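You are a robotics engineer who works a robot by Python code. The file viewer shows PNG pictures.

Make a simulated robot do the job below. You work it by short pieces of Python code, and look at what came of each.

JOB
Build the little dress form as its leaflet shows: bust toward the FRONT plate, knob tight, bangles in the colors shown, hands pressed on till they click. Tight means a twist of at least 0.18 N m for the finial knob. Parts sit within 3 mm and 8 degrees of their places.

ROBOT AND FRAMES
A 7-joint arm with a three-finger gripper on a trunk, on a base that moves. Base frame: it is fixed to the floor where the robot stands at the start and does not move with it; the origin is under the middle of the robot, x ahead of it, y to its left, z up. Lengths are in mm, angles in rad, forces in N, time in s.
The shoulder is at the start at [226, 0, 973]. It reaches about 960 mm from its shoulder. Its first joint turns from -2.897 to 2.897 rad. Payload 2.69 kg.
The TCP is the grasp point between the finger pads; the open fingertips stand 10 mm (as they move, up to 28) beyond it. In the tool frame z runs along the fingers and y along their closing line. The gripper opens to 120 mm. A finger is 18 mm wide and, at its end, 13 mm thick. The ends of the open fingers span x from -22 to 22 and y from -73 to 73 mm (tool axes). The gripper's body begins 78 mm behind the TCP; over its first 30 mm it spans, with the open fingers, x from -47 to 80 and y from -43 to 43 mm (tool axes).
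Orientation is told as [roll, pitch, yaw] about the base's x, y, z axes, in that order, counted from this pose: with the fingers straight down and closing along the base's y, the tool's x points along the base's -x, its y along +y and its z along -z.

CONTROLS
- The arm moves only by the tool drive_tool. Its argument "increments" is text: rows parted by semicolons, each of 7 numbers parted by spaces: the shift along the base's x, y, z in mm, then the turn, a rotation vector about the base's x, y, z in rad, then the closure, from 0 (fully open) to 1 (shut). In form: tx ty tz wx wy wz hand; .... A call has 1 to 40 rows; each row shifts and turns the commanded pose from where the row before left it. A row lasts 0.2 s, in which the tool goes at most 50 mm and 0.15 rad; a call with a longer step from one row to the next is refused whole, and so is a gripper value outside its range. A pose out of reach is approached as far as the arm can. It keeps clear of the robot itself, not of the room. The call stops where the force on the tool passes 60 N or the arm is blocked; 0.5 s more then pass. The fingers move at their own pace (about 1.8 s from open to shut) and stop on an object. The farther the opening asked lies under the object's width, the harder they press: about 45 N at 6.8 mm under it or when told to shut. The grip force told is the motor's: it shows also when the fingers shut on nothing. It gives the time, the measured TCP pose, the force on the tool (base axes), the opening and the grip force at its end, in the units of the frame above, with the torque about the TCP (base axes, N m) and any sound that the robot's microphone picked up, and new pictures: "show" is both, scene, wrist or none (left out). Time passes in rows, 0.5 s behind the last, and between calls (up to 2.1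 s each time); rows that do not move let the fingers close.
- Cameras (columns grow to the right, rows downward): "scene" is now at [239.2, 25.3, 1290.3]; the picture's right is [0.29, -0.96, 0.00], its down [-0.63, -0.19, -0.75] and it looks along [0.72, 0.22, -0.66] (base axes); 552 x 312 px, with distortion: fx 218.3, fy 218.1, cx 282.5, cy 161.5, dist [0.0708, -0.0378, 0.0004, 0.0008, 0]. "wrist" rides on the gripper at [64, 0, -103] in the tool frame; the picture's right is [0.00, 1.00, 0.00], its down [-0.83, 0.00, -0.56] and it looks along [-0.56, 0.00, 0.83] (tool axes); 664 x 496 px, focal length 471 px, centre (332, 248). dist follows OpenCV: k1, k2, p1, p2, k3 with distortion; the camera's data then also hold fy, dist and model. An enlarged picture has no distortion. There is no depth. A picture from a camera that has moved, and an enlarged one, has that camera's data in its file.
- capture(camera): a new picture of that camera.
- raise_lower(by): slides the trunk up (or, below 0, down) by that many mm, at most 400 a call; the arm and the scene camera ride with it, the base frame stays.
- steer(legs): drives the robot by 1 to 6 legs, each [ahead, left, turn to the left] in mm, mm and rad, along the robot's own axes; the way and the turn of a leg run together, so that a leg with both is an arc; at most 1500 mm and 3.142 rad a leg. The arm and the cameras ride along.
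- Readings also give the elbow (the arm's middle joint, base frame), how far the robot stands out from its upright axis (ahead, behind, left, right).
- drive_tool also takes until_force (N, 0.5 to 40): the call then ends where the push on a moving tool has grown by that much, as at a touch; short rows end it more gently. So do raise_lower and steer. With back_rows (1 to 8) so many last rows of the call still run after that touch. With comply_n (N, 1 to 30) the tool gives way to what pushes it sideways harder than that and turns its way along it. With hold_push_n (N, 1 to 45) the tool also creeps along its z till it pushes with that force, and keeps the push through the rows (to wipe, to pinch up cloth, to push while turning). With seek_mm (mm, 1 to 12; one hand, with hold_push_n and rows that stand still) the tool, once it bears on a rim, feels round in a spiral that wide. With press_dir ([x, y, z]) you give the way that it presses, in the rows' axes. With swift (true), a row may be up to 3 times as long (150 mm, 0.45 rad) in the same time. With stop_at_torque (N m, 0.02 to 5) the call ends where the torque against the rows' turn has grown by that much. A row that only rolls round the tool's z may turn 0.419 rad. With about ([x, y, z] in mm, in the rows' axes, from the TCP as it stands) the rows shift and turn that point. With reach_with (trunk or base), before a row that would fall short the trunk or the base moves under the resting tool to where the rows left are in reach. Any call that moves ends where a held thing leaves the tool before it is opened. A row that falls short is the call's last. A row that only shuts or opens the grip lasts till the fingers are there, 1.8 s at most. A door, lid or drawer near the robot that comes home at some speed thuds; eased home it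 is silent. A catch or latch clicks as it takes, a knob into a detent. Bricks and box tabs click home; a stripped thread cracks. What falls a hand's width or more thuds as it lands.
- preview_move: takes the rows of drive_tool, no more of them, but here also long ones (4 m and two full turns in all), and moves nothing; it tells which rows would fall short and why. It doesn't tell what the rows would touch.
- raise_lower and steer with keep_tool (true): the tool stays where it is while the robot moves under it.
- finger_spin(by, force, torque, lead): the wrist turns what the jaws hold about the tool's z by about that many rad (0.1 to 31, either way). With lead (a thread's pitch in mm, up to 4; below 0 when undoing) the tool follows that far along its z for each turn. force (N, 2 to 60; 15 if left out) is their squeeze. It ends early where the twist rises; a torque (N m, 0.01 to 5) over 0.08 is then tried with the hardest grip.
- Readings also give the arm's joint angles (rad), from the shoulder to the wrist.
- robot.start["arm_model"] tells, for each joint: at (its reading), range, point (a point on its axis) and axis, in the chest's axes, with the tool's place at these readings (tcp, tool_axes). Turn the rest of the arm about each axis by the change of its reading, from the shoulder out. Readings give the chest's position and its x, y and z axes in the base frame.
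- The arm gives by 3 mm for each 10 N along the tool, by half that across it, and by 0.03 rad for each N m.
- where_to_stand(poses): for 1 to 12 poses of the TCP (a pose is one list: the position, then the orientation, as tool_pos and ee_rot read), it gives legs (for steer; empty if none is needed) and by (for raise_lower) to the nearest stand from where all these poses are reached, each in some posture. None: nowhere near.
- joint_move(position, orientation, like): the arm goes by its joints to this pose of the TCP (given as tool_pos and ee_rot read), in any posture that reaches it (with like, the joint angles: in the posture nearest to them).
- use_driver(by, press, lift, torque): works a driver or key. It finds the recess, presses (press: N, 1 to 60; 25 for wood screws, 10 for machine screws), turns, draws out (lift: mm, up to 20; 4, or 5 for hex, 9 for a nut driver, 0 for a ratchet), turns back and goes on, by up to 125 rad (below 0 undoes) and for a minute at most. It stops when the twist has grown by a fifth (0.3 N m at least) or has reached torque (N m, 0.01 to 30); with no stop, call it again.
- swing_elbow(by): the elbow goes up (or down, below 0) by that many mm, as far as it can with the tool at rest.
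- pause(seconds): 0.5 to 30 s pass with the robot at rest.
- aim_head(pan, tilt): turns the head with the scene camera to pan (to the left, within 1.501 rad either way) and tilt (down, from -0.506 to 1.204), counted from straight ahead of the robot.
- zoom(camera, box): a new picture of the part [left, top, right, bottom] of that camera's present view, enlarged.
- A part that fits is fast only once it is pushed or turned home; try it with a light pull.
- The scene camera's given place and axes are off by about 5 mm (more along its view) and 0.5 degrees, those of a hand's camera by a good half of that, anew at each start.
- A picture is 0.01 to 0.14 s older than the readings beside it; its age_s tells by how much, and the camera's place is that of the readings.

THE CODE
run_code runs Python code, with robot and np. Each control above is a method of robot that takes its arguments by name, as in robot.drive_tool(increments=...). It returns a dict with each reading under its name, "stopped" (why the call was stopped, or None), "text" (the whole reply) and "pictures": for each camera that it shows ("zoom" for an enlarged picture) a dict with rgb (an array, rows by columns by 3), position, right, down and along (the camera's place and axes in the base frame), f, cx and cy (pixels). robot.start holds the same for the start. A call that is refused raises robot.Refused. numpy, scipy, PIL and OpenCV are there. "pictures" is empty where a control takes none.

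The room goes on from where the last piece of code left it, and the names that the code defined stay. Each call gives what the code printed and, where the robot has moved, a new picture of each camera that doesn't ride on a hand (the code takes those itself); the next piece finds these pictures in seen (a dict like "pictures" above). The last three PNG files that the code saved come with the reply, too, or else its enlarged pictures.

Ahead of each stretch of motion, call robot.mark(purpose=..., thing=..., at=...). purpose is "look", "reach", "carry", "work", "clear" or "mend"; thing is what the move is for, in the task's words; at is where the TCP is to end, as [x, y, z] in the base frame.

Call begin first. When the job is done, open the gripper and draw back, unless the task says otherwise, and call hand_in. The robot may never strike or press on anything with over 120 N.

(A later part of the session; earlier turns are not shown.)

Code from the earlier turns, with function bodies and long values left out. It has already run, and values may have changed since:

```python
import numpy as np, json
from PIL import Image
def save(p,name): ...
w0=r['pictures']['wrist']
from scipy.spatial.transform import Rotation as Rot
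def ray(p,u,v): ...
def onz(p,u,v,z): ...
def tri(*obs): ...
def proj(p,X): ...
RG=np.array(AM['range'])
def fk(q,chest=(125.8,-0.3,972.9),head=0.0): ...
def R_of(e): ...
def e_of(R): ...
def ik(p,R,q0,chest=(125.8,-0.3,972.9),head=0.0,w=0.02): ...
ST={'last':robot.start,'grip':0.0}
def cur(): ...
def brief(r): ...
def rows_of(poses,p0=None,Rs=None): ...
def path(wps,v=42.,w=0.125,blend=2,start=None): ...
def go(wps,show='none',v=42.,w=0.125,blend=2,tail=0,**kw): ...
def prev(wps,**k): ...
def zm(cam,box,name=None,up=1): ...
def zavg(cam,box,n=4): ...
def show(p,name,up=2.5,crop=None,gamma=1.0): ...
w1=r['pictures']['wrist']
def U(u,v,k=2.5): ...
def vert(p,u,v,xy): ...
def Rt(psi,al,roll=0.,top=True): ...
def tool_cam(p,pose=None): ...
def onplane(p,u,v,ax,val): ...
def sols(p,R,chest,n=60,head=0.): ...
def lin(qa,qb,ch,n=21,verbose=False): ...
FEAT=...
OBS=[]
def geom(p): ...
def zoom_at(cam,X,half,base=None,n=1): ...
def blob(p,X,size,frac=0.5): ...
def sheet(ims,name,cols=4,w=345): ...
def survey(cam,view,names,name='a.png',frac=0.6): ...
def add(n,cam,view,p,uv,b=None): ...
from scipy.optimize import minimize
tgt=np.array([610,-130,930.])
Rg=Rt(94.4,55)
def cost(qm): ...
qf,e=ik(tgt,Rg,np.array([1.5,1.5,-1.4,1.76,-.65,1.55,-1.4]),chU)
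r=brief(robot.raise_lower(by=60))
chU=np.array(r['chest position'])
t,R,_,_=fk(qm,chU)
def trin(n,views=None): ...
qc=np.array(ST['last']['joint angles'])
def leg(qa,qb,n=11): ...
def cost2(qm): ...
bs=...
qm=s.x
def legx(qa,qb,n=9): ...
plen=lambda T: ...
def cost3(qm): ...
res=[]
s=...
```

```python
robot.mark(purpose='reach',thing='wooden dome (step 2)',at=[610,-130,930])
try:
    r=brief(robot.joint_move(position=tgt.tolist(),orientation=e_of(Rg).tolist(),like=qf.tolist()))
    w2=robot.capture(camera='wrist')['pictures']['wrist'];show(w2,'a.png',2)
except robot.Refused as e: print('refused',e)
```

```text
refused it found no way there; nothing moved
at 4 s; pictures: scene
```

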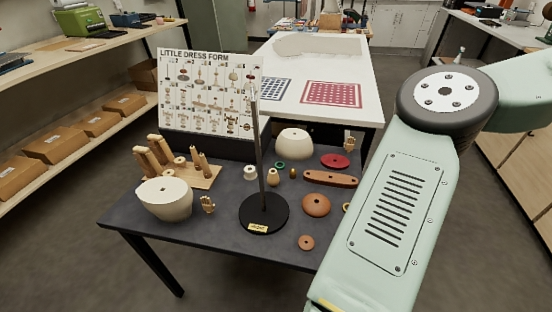

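```python
def dtable(P):
    P=np.atleast_2d(P)
    d=np.c_[np.maximum(500-P[:,0],0),np.maximum(-120-P[:,1],0),np.maximum(P[:,2]-745,0)]
    return np.linalg.norm(d,axis=1)
def cost4(x):
    c=0;qs=[qc,x[:7],x[7:],qf]
    for a,b in zip(qs[:-1],qs[1:]):
        dev,sink,T,E,W=legx(a,b,5)
        c+=plen(T)+10*max(0,dev-120)+10*max(0,sink-15)+80*np.abs(b-a).max()+5*max(0,160-dtable(np.r_[E,(E+W)/2,W]).min())+.3*plen(E)+5*max(0,T[:,1].max()+120)+5*max(0,W[:,1].max()+150)+5*max(0,T[:,0].max()-1050)
    return c
res=[]
for x0 in ([.4,1.3,.7,1.0,.4,1.0,1.0, .9,1.1,-.6,1.1,-.3,.9,-.3],[.5,1.2,.6,1.1,.1,1.5,1.0, .9,1.1,-.6,1.3,-.4,1.5,-.2],[.5,1.3,.8,.8,.3,.4,1.0, 1.0,1.2,-.8,.9,-.3,.4,-.3]):
    lo=np.r_[RG[:,0]+.25,RG[:,0]+.25];hi=np.r_[RG[:,1]-.25,RG[:,1]-.25];hi[5]=hi[12]=1.6
    s=minimize(cost4,x0,method='L-BFGS-B',bounds=list(zip(lo,hi)),options=dict(maxfun=2500));res.append(s)
    qs=[qc,s.x[:7],s.x[7:],qf]
    print(round(s.fun),s.x,[fk(q,chU)[0] for q in qs[1:3]],[np.round(legx(a,b)[:2]) for a,b in zip(qs[:-1],qs[1:])],sum(plen(legx(a,b)[2]) for a,b in zip(qs[:-1],qs[1:])))
```

```text
1369 [ 0.29  1.17  0.41  0.9   0.52  1.6   0.98  1.11  0.89 -0.59  1.13 -0.13  1.6  -0.37] [array([ 668.16, -418.11, 1165.22]), array([ 680.18, -308.45, 1092.72])] [array([119.,   0.]), array([89.,  0.]), array([98.,  0.])] 877.3122633631713
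1353 [ 0.19  1.17  0.62  0.99  0.55  1.6   1.    1.12  0.91 -0.59  1.11 -0.04  1.6  -0.2 ] [array([ 639.54, -431.49, 1123.72]), array([ 665.9 , -329.08, 1113.8 ])] [array([89.,  0.]), array([113.,   0.]), array([105.,   0.])] 856.6067716171315
1375 [ 0.23  1.21  0.65  0.92  0.51  1.6   0.97  1.    0.93 -0.25  1.06 -0.4   1.6   0.03] [array([ 639.58, -448.16, 1125.44]), array([ 682.05, -344.51, 1126.34])] [array([88.,  0.]), array([107.,   0.]), array([120.,   0.])] 888.4608799404996
at 4 s; pictures: none, as the robot has not moved
```

```python
x=res[1].x
robot.mark(purpose='reach',thing='wooden dome (step 2)',at=[610,-130,930])
for q in (x[:7],x[7:],qf):
    t,R,_,_=fk(q,chU);print('to',t,e_of(R))
    try: r=brief(robot.joint_move(position=t.tolist(),orientation=e_of(R).tolist(),like=q.tolist()))
    except robot.Refused as e: print('refused',e);break
    if r['stopped'] or np.abs(np.array(r['joint angles'])-q).max()>0.5: break
w2=robot.capture(camera='wrist')['pictures']['wrist'];show(w2,'a.png',2)
```

```text
to [ 639.54 -431.49 1123.72] [ 2.88  1.21 -2.81]
refused it found no way there; nothing moved
at 4 s; pictures: scene, a.png
```

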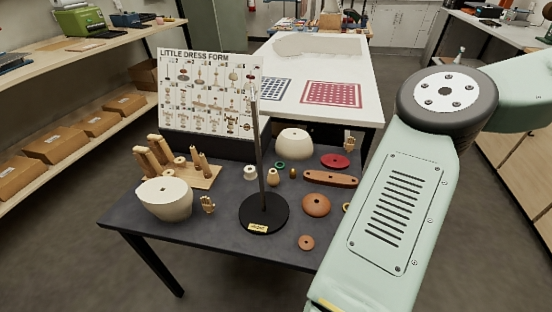

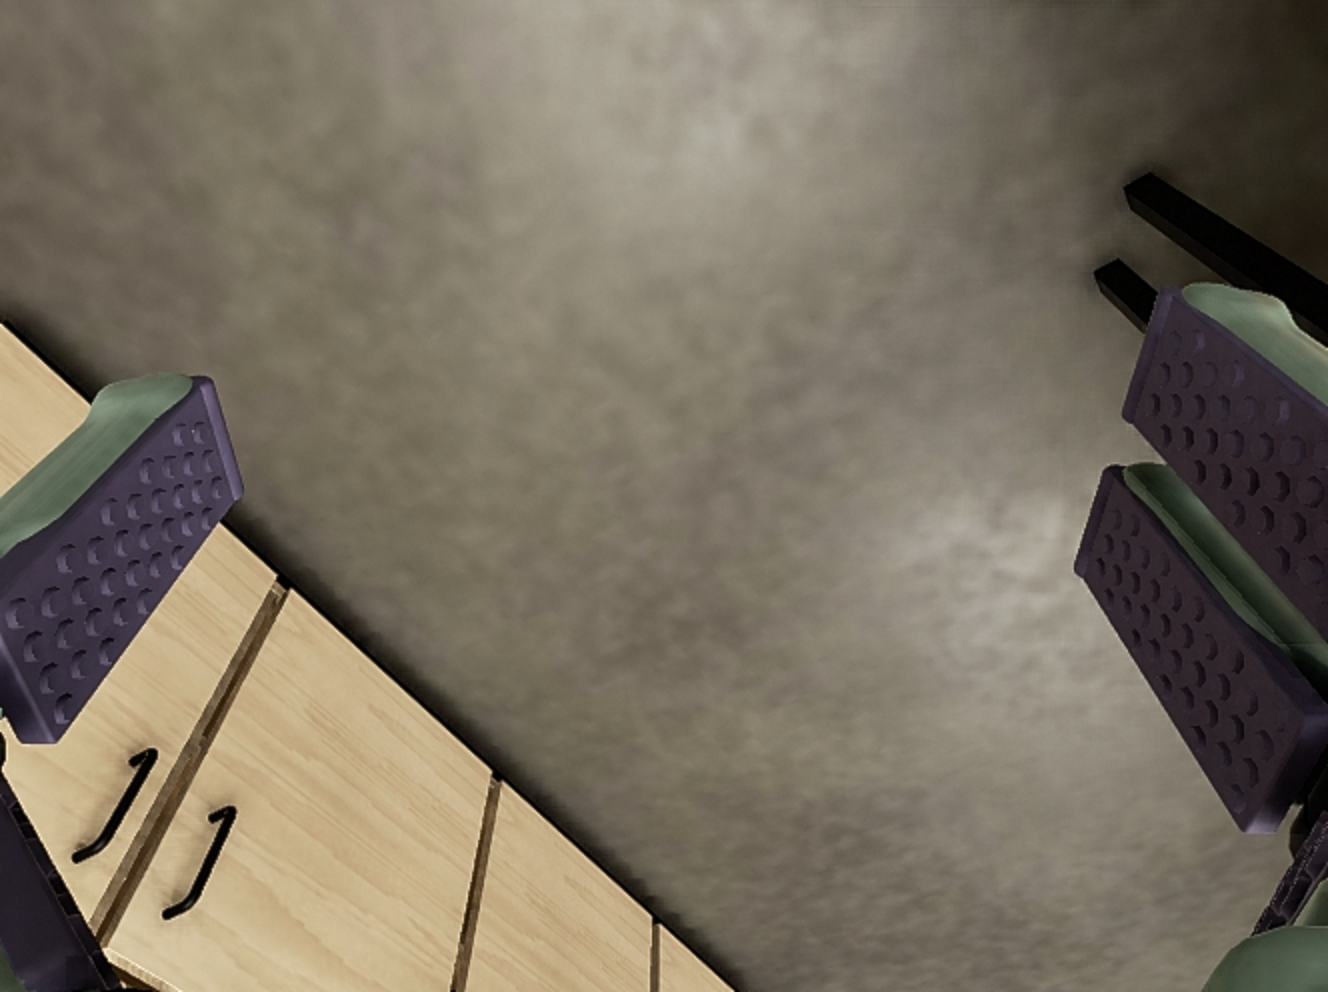

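```python
qs=[qc,x[:7],x[7:],qf]
poses=[]
for a,b in zip(qs[:-1],qs[1:]):
    for s_ in np.linspace(0,1,7)[1:]:
        t,R,_,_=fk(a+(b-a)*s_,chU);poses.append((t,R,0))
for n in (2,4,6,9,12,18):
    try: print(n,robot.preview_move(increments=rows_of(poses[:n]))['text'])
    except robot.Refused as e: print(n,'refused',e)
for q in (x[:7],x[7:],qf):
    t,R,_,_=fk(q,chU);print(robot.where_to_stand(poses=[[*t.tolist(),*e_of(R).tolist()]])['text'])
print(robot.preview_move(increments=rows_of([(tgt,Rg,0)]))['text'])
```

```text
2 every row is in reach
4 every row is in reach
6 every row is in reach
9 every row is in reach
12 every row is in reach
18 every row is in reach
legs: [[75.0, -75.0, 0.0]]
by: 0.0
legs: [[75.0, -75.0, 0.0]]
by: 0.0
legs: []
by: 0.0
would fall short: row 1 (row 1: joint 2, 6, 7 at its end (1 is at the shoulder); short by 77.0 mm and 0.332 rad; another posture of the arm reaches the last pose; with reach_with the robot looks for a place from which the rows are in reach)
at 4 s; pictures: scene
```

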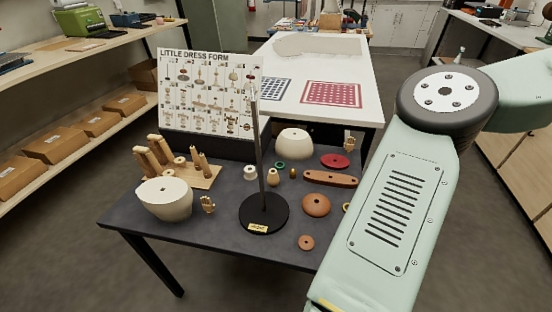

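```python
def jac(q,chest):
    t,R,P,A=fk(q,chest);return t,R,np.r_[np.cross(A,t-P).T,200*A.T]
def dls(q,poses,chest,sub=2):
    q=np.array(q,float);out=[]
    for p,R,_ in poses:
        for it in range(6*sub):
            t,Rr,J=jac(q,chest);e=np.r_[p-t,200*Rot.from_matrix(R@Rr.T).as_rotvec()]
            if np.linalg.norm(e)<0.2: break
            e*=min(1,25/np.linalg.norm(e));free=np.ones(7,bool)
            for k in range(3):
                Jf=J*free;dq=Jf.T@np.linalg.solve(Jf@Jf.T+25*np.eye(6),e)
                bad=((q+dq>RG[:,1])|(q+dq<RG[:,0]))&free
                if not bad.any(): break
                free&=~bad
            q=np.clip(q+dq,RG[:,0],RG[:,1])
        t,Rr,J=jac(q,chest);out.append((q.copy(),np.linalg.norm(np.r_[p-t,200*Rot.from_matrix(R@Rr.T).as_rotvec()])))
    return out
ps=path([(p,R,0) for p,R,_ in poses],w=0.14,v=45);print(len(ps))
for k,(q,e) in enumerate(dls(qc,ps,chU)):
    if k%3==0 or k==len(ps)-1: print(k,q,round(e,1),fk(q,chU)[2][3])
extra=[(np.array([600,200,1250.]),Rg,0),(np.array([560,200,800.]),Rg,0),(np.array([560,200,900.]),Rt(130,70),0)]
print(robot.preview_move(increments=rows_of(poses+extra))['text'])
```

```text
44
0 [0.16 2.01 1.39 1.35 1.14 1.8  2.02] 0.1 [ 539.91  -84.91 1192.13]
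3 [0.15 1.91 1.31 1.28 0.96 1.73 1.86] 0.1 [ 554.4   -83.42 1160.63]
6 [0.13 1.79 1.24 1.21 0.77 1.66 1.7 ] 0.0 [ 568.14  -78.42 1121.96]
9 [0.11 1.66 1.18 1.13 0.58 1.61 1.56] 0.0 [ 578.15  -70.79 1079.2 ]
12 [0.08 1.53 1.13 1.07 0.39 1.57 1.41] 0.1 [ 582.96  -61.33 1032.16]
15 [0.06 1.38 1.08 1.   0.2  1.54 1.26] 0.1 [580.93 -50.7  981.51]
18 [ 0.12  1.31  1.    1.   -0.03  1.56  1.08] 0.0 [573.33 -71.52 959.2 ]
21 [ 0.22  1.26  0.92  1.02 -0.27  1.6   0.9 ] 0.1 [ 561.58 -102.51  943.2 ]
24 [ 0.3   1.18  0.86  1.05 -0.5   1.68  0.71] 0.1 [ 545.25 -126.93  918.36]
27 [ 0.38  1.08  0.81  1.08 -0.73  1.78  0.49] 0.2 [ 522.18 -145.18  883.46]
30 [ 0.43  0.98  0.75  1.14 -0.94  1.9   0.25] 0.1 [ 501.91 -152.38  854.65]
33 [ 0.46  0.98  0.56  1.28 -1.04  2.    0.02] 0.2 [ 501.55 -156.53  857.73]
36 [ 0.68  0.91  0.1   1.42 -1.01  2.   -0.29] 0.0 [ 462.96 -194.91  840.73]
39 [ 0.98  0.91 -0.4   1.58 -1.02  2.   -0.64] 0.0 [ 406.5  -244.92  836.85]
42 [ 1.27  0.97 -0.82  1.74 -1.07  2.   -0.98] 0.1 [ 341.82 -288.7   848.07]
43 [ 1.3   0.97 -0.86  1.76 -1.08  2.   -1.01] 0.0 [ 335.03 -292.25  849.55]
every row is in reach
at 4 s; pictures: scene
```

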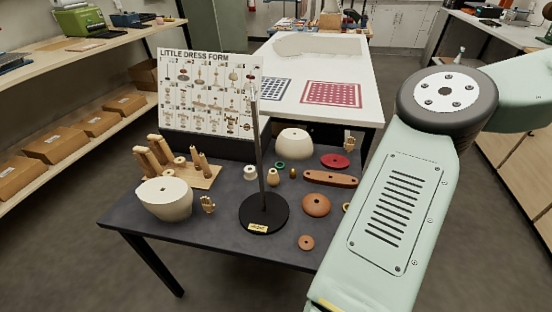

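```python
wp=[(p+np.array([0,-50,0])*np.sin(np.pi*(k+1)/18),R,0) for k,(p,R,_) in enumerate(poses)]
wp=[wp[i] for i in (2,5,8,11,14,17)]
ps=path(wp,w=0.148,v=45,blend=1);print(len(ps))
sim=dls(qc,ps,chU);print(sim[-1],min(dtable(fk(q,chU)[2][3])[0] for q,e in sim),max(e for q,e in sim))
pv=robot.preview_move(increments=rows_of(ps[:40]))['text'];print(pv)
pv2=robot.preview_move(increments=rows_of(wp+extra))['text'];print(pv2)
if 'every row' in pv and 'every row' in pv2 and sim[-1][0][2]<0:
    robot.mark(purpose='reach',thing='wooden dome (step 2)',at=[610,-130,930])
    r=go(wp,w=0.148,v=45,blend=1)
    w2=robot.capture(camera='wrist')['pictures']['wrist'];show(w2,'a.png',2)
```

```text
41
(array([ 1.3 ,  0.97, -0.85,  1.76, -1.09,  2.  , -1.01]), np.float64(0.000620715394619323)) 153.68326164495997 0.18005533076925118
every row is in reach
every row is in reach
t 12.5 pos [616.7, -134.5, 944.2] rot [-0.055, 1.031, -1.556] F [0.5, 0.9, 0.5] T [0.03, -0.01, 0.0] open 120.0 gf 0.0 
 q [1.328, 1.037, -0.911, 1.702, -0.981, 1.937, -1.007] elbow [332.4, -304.7, 869.7] chest [126.6, 0.3, 1032.6] stopped None
  >> joints allow a turn about the tool's z of: [4.712, -1.92]
t 13.1 pos [611.6, -130.0, 926.8] rot [0.004, 0.962, -1.491] F [-0.7, 0.1, -0.4] T [0.03, 0.01, 0.01] open 120.0 gf 0.0 
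 q [1.381, 1.065, -0.993, 1.759, -1.011, 1.899, -1.068] elbow [319.1, -312.7, 872.4] chest [126.6, 0.3, 1032.3] stopped None
  >> joints allow a turn about the tool's z of: [4.363, -1.92]
at 13 s; pictures: scene, a.png
```

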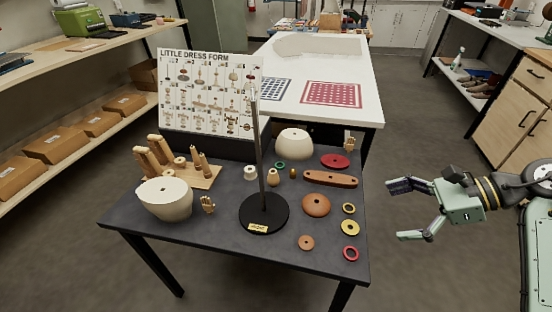

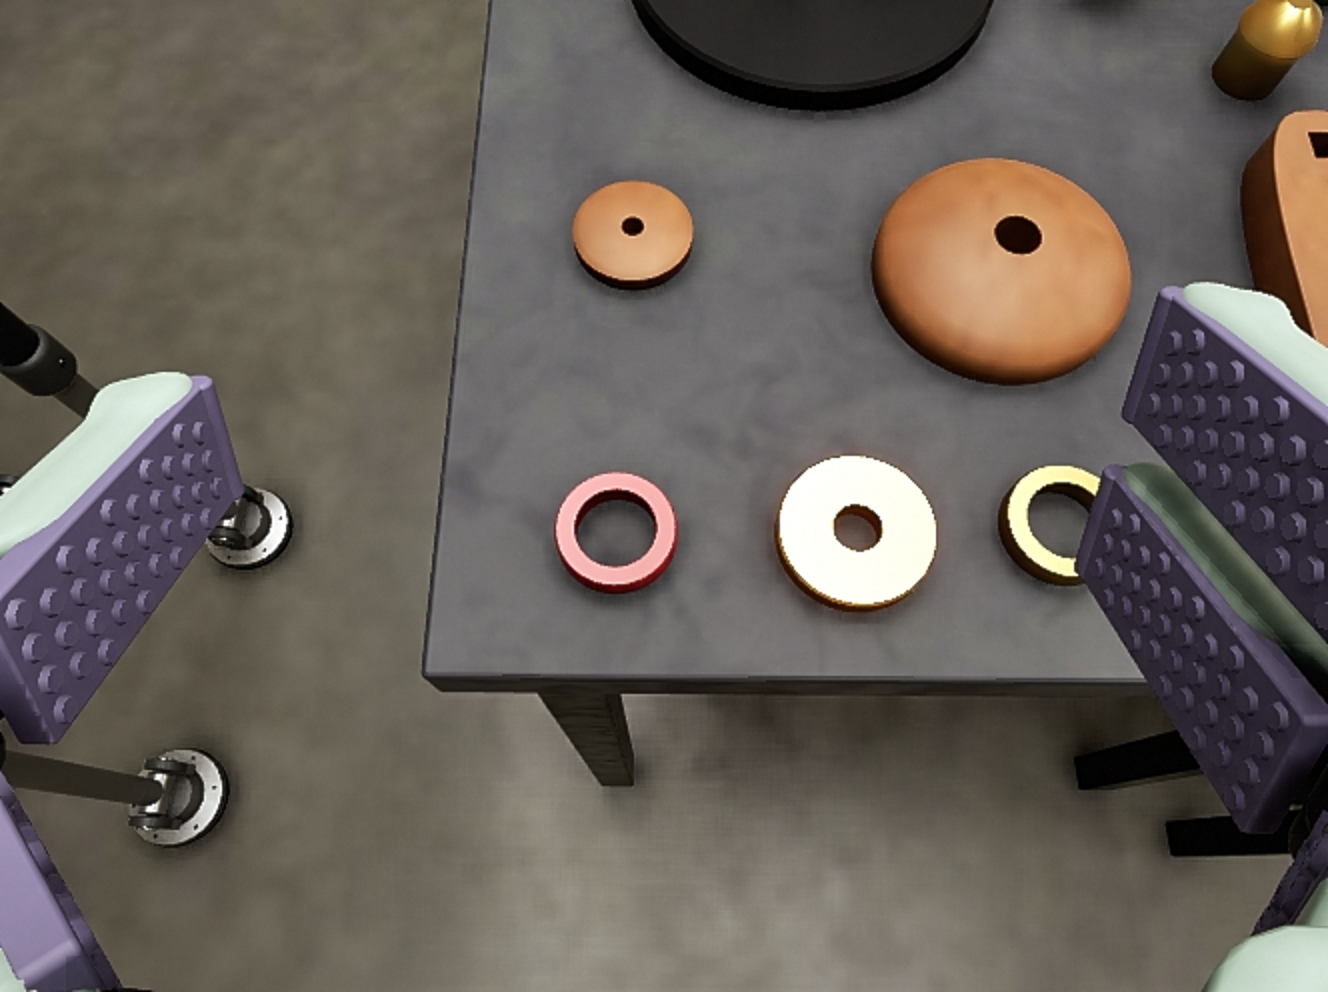

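```python
for n in FEAT:
    t=trin(n)
    if t: FEAT[n]=(t[0],FEAT[n][1])
FEAT['disc']=([670,-63,742],17);FEAT['red']=([587,-70,741],28);FEAT['gold']=([742,-55,741],26)
w2=survey('wrist','w2',['dome','cap','disc','red'],'a.png')
s2=survey('scene','s2',['disc','red','gold'],'b.png')
TIP2=zoom_at('scene',[645,214,1168],22,n=3);show(TIP2,'c.png',2)
for n in ('dome','cap','disc','red'): print(n,trin(n))
robot.mark(purpose='reach',thing='wooden dome (step 2)',at=[726,-110,927])
r=brief(robot.steer(legs=[[115,20,0]]));print(r['robot x, y, heading'])
```

```text
dome (array([731.26,  51.36, 748.36]), [1.8, 1.3, 3.1])
cap (array([584.96,  55.56, 730.39]), [1.0, 0.4, 1.4])
disc (array([672.51, -66.36, 736.27]), [0.7, 0.7])
red (array([589.71, -72.58, 735.9 ]), [0.5, 0.5])
t 14.5 pos [727.0, -109.7, 927.6] rot [0.003, 0.954, -1.498] F [0.0, 0.6, -0.6] T [-0.01, -0.03, -0.03] open 120.0 gf 0.0 
 q [1.381, 1.066, -0.993, 1.761, -1.014, 1.899, -1.065] elbow [429.2, -293.5, 875.2] chest [241.2, 18.7, 1033.3] stopped None
[116.0, 22.9, 0.001]
at 15 s; pictures: scene, a.png, b.png, c.png
```

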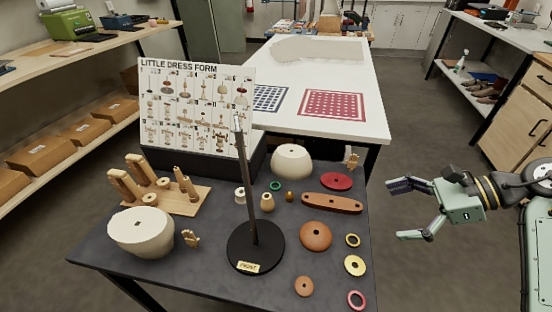

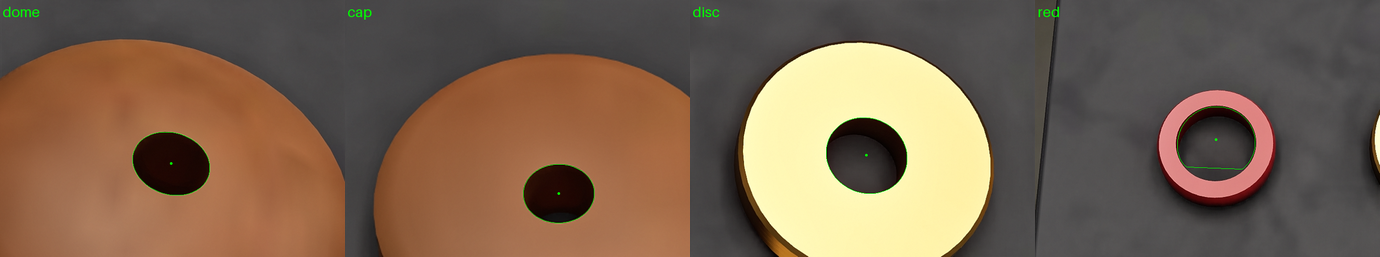

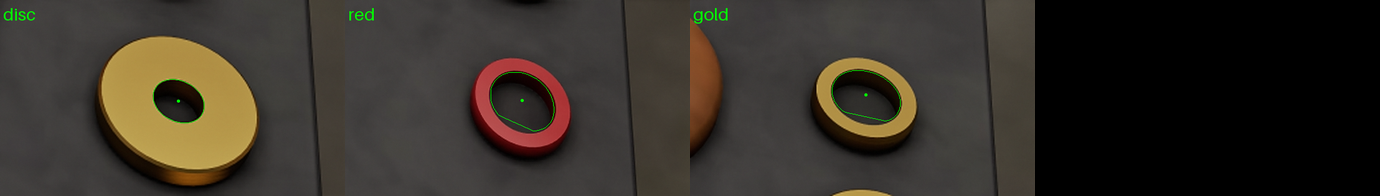

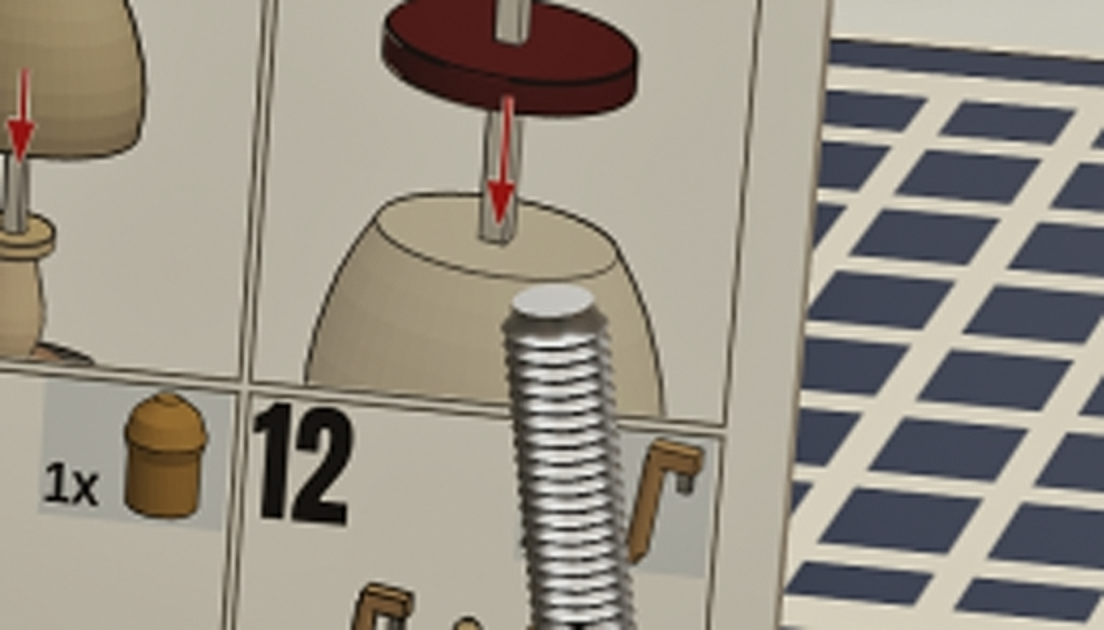

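```python
OBS[:]=[o for o in OBS if o['name'] not in('red','gold')]
OBS.append(dict(name='tip',cam='scene',view='s2',p=geom(TIP2),uv=np.array(U(552,300,2)),hull=None,base=geom(s2),pose=None))
s3=survey('scene','s3',[n for n in FEAT if n not in('red','gold')],'a.png')
w3=survey('wrist','w3',['dome','cap','disc','barL','barC'],'b.png')
TIP3=zoom_at('scene',[645,214,1155],28,n=3);show(TIP3,'c.png',2.5)
for n in list(FEAT)+['tip']: print(n,trin(n,['s1','s2','s3']),trin(n,['w2','w3']))
```

```text
dome (array([725.91,  51.68, 756.69]), [0.1, 0.1, 0.0]) (array([729.63,  51.67, 745.53]), [0.7, 0.7])
cap (array([579.56,  55.47, 740.6 ]), [0.1, 0.1, 0.0]) (array([583.97,  55.39, 730.03]), [0.7, 0.7])
vase (array([780.37, 226.55, 799.79]), [0.1, 0.2, 0.1]) None
neck (array([799.73, 329.73, 765.86]), [0.1, 0.1, 0.0]) None
barC (array([858.17,  22.68, 754.34]), [0.1, 0.1, 0.0]) None
barL (array([851.98, 107.36, 754.34]), [0.1, 0.1, 0.0]) None
barR (array([864.48, -62.04, 754.45]), [0.1, 0.1, 0.0]) None
waist (array([970.33,  16.7 , 746.67]), [0.1, 0.1, 0.0]) None
hips (array([994.37, 201.47, 829.96]), [0.1, 0.1, 0.0]) None
chest (array([564.26, 502.68, 844.73]), [0.1, 0.1, 0.1]) None
disc (array([669.64, -65.19, 741.22]), [0.0, 0.0]) (array([672.89, -64.57, 731.52]), [0.5, 0.5])
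red None None
gold None None
tip (array([ 646.01,  214.51, 1168.47]), [0.1, 0.1]) None
at 15 s; pictures: a.png, b.png, c.png
```

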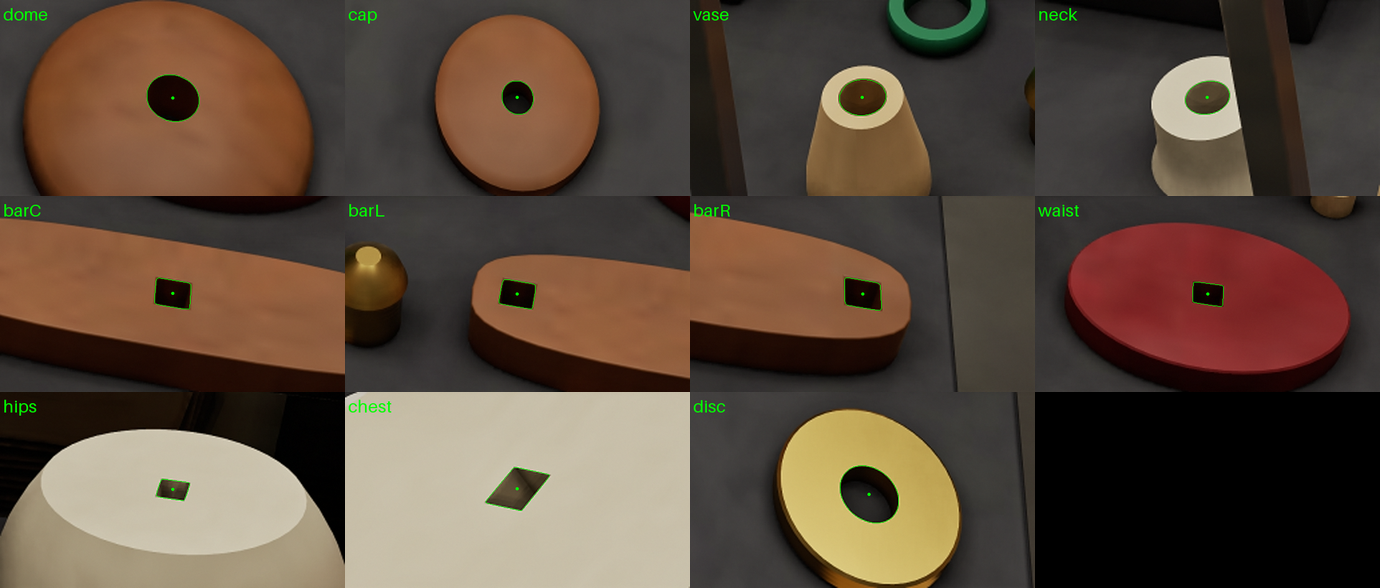

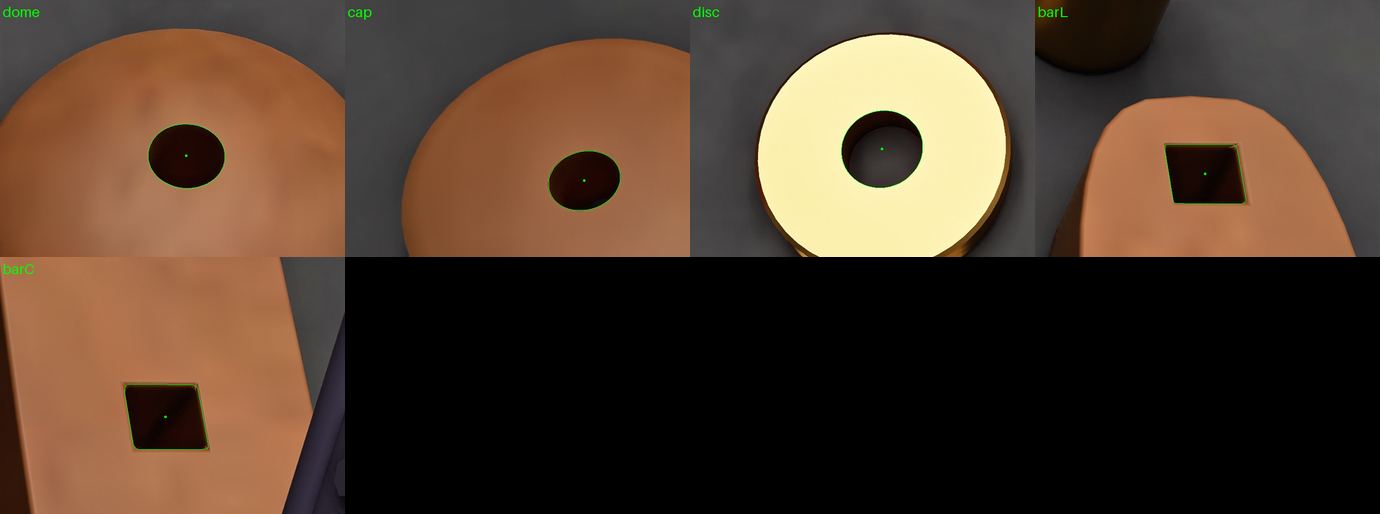

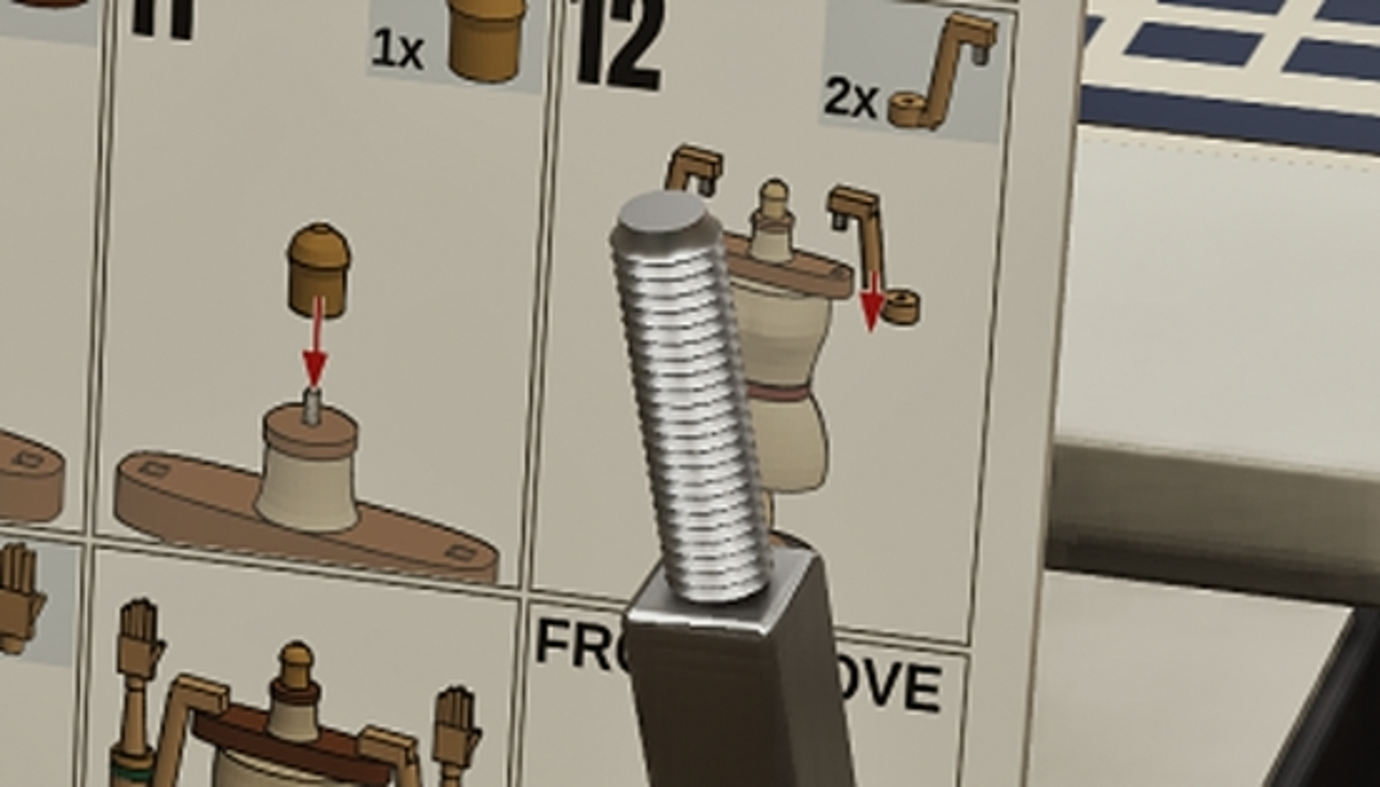

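```python
add('tip','scene','s3',TIP3,U(663,211),s3)
p0=(np.array(robot.start['tool_pos']),R_of(robot.start['ee_rot']))
for nm,w,pose in [('w0',w0,p0),('w1',w1,(np.array([557.8,-431.5,1000.3]),R_of([0.002,-0.004,-0.497]))),('w2',w2,(np.array([611.6,-130.0,926.8]),R_of([0.004,0.962,-1.491]))),('w3',w3,cur())]:
    q=tool_cam(w,pose);print(nm,q['position'],np.round(q['right'],4).tolist(),np.round(q['along'],4).tolist())
print(w3['right'].tolist(),w3['position'].tolist())
t,R=cur()
G1=zoom_at('scene',t+R@[0,-60,-10],45,n=3);show(G1,'a.png',2.5)
G2=zoom_at('scene',t+R@[0,60,-10],45,n=3);show(G2,'b.png',2.5)
G3=zoom_at('scene',t+R@[0,0,-100],130,n=3);show(G3,'c.png',2.5)
```

```text
w0 [  64.8   -2.3 -103.3] [0.0047, 1.0, 0.0003] [-0.5554, 0.0023, 0.8316]
w1 [  63.79   -1.17 -104.06] [0.0049, 1.0, 0.0011] [-0.5545, 0.0018, 0.8322]
w2 [  63.92   -1.81 -102.93] [0.0035, 1.0, 0.0001] [-0.5571, 0.0019, 0.8304]
w3 [  63.11   -2.62 -104.11] [0.0049, 1.0, 0.0005] [-0.556, 0.0022, 0.8311]
[0.9973, 0.0735, 0.0054] [727.6, -158.2, 1039.3]
at 15 s; pictures: a.png, b.png, c.png
```

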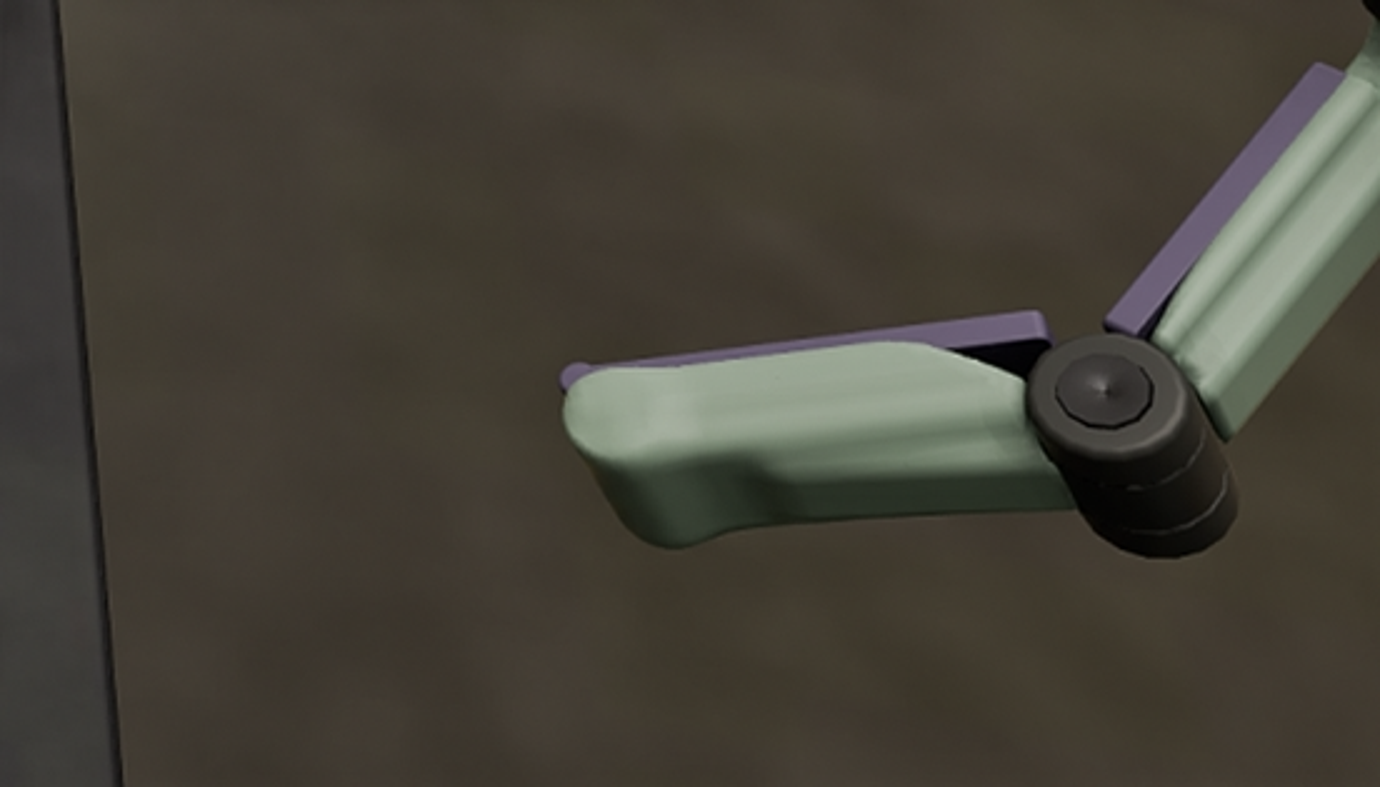

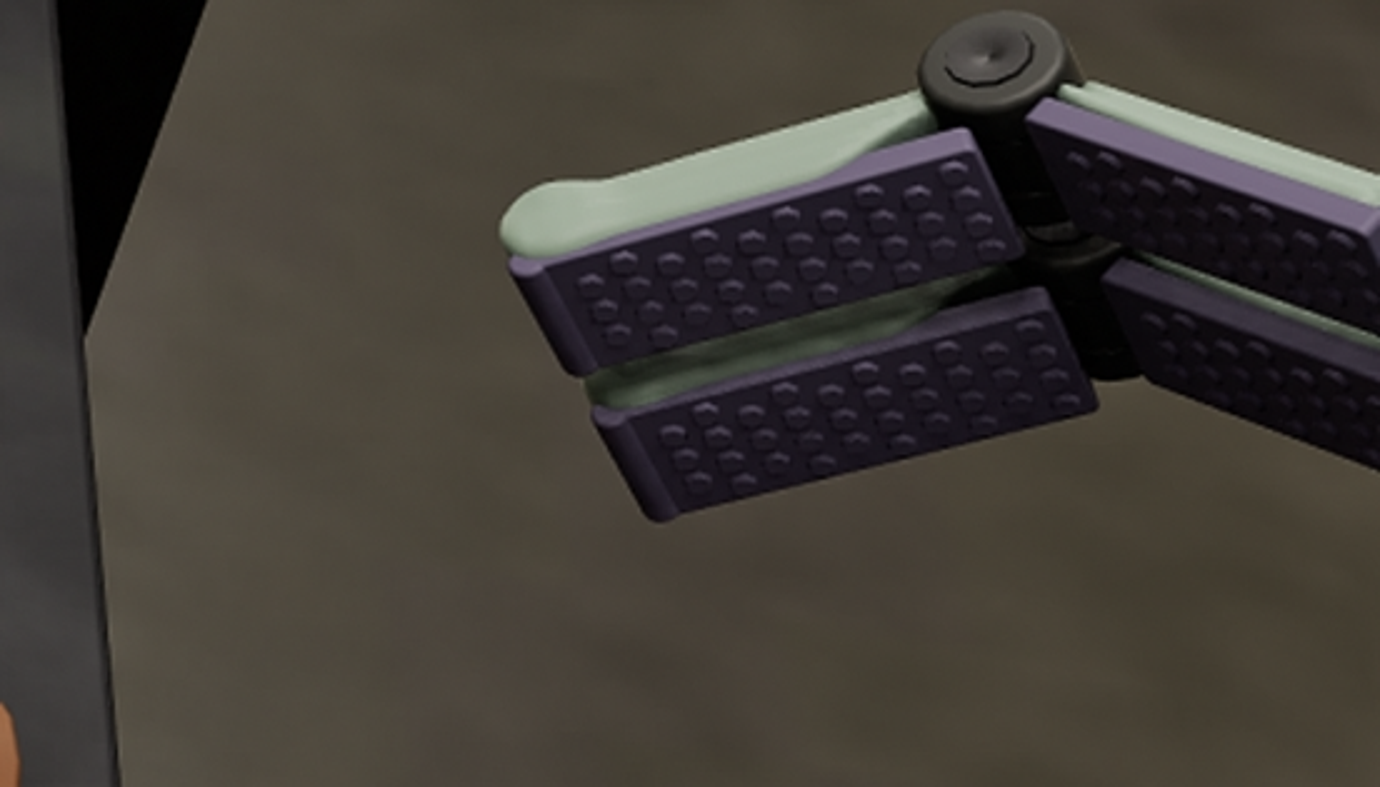

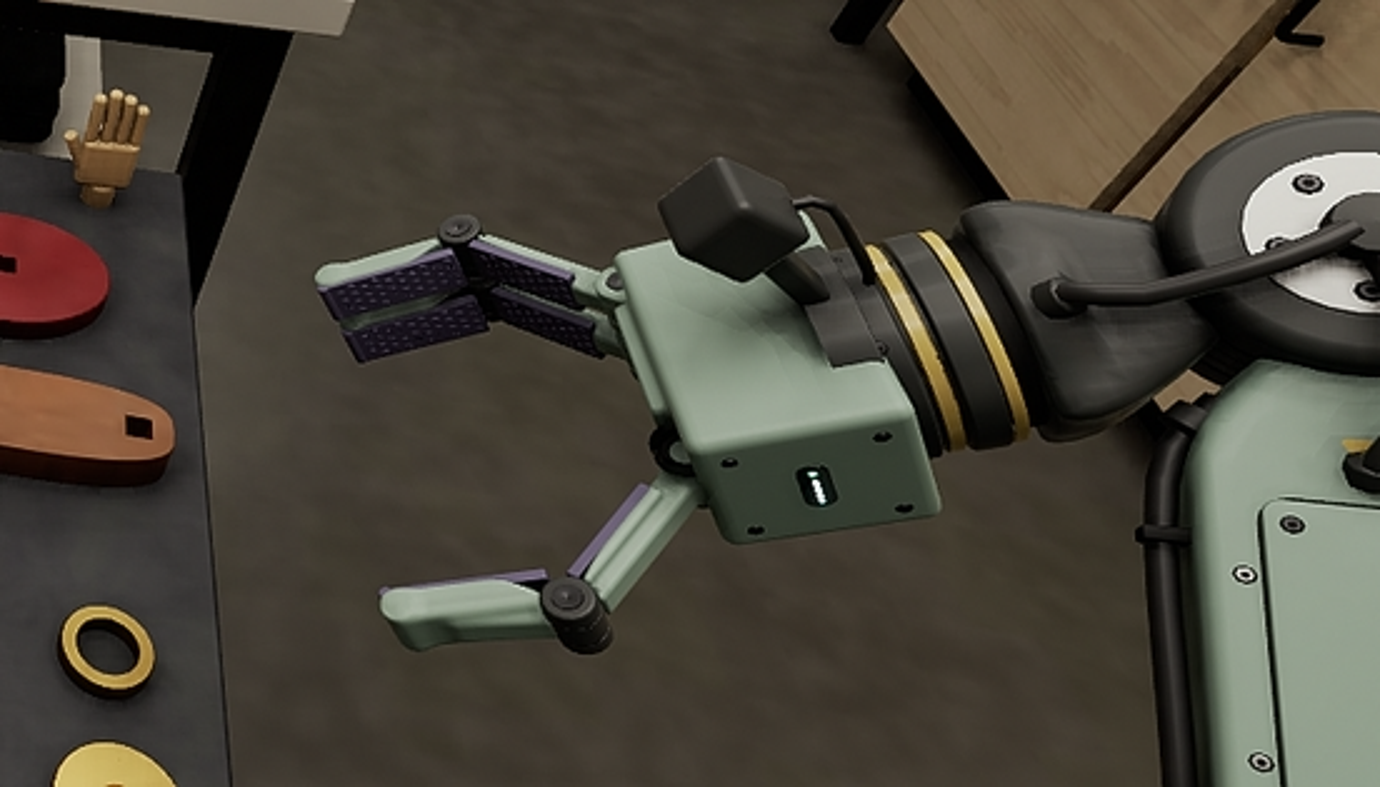

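```python
F1=zavg('wrist',[70,170,150,260],2);F2=zavg('wrist',[520,130,620,300],2)
a=Image.fromarray(F1['rgb']);b=Image.fromarray(F2['rgb']);print(a.size,b.size)
show(F1,'a.png',2);show(F2,'b.png',2)
```

```text
(664, 496) (664, 496)
at 15 s; pictures: a.png, b.png
```

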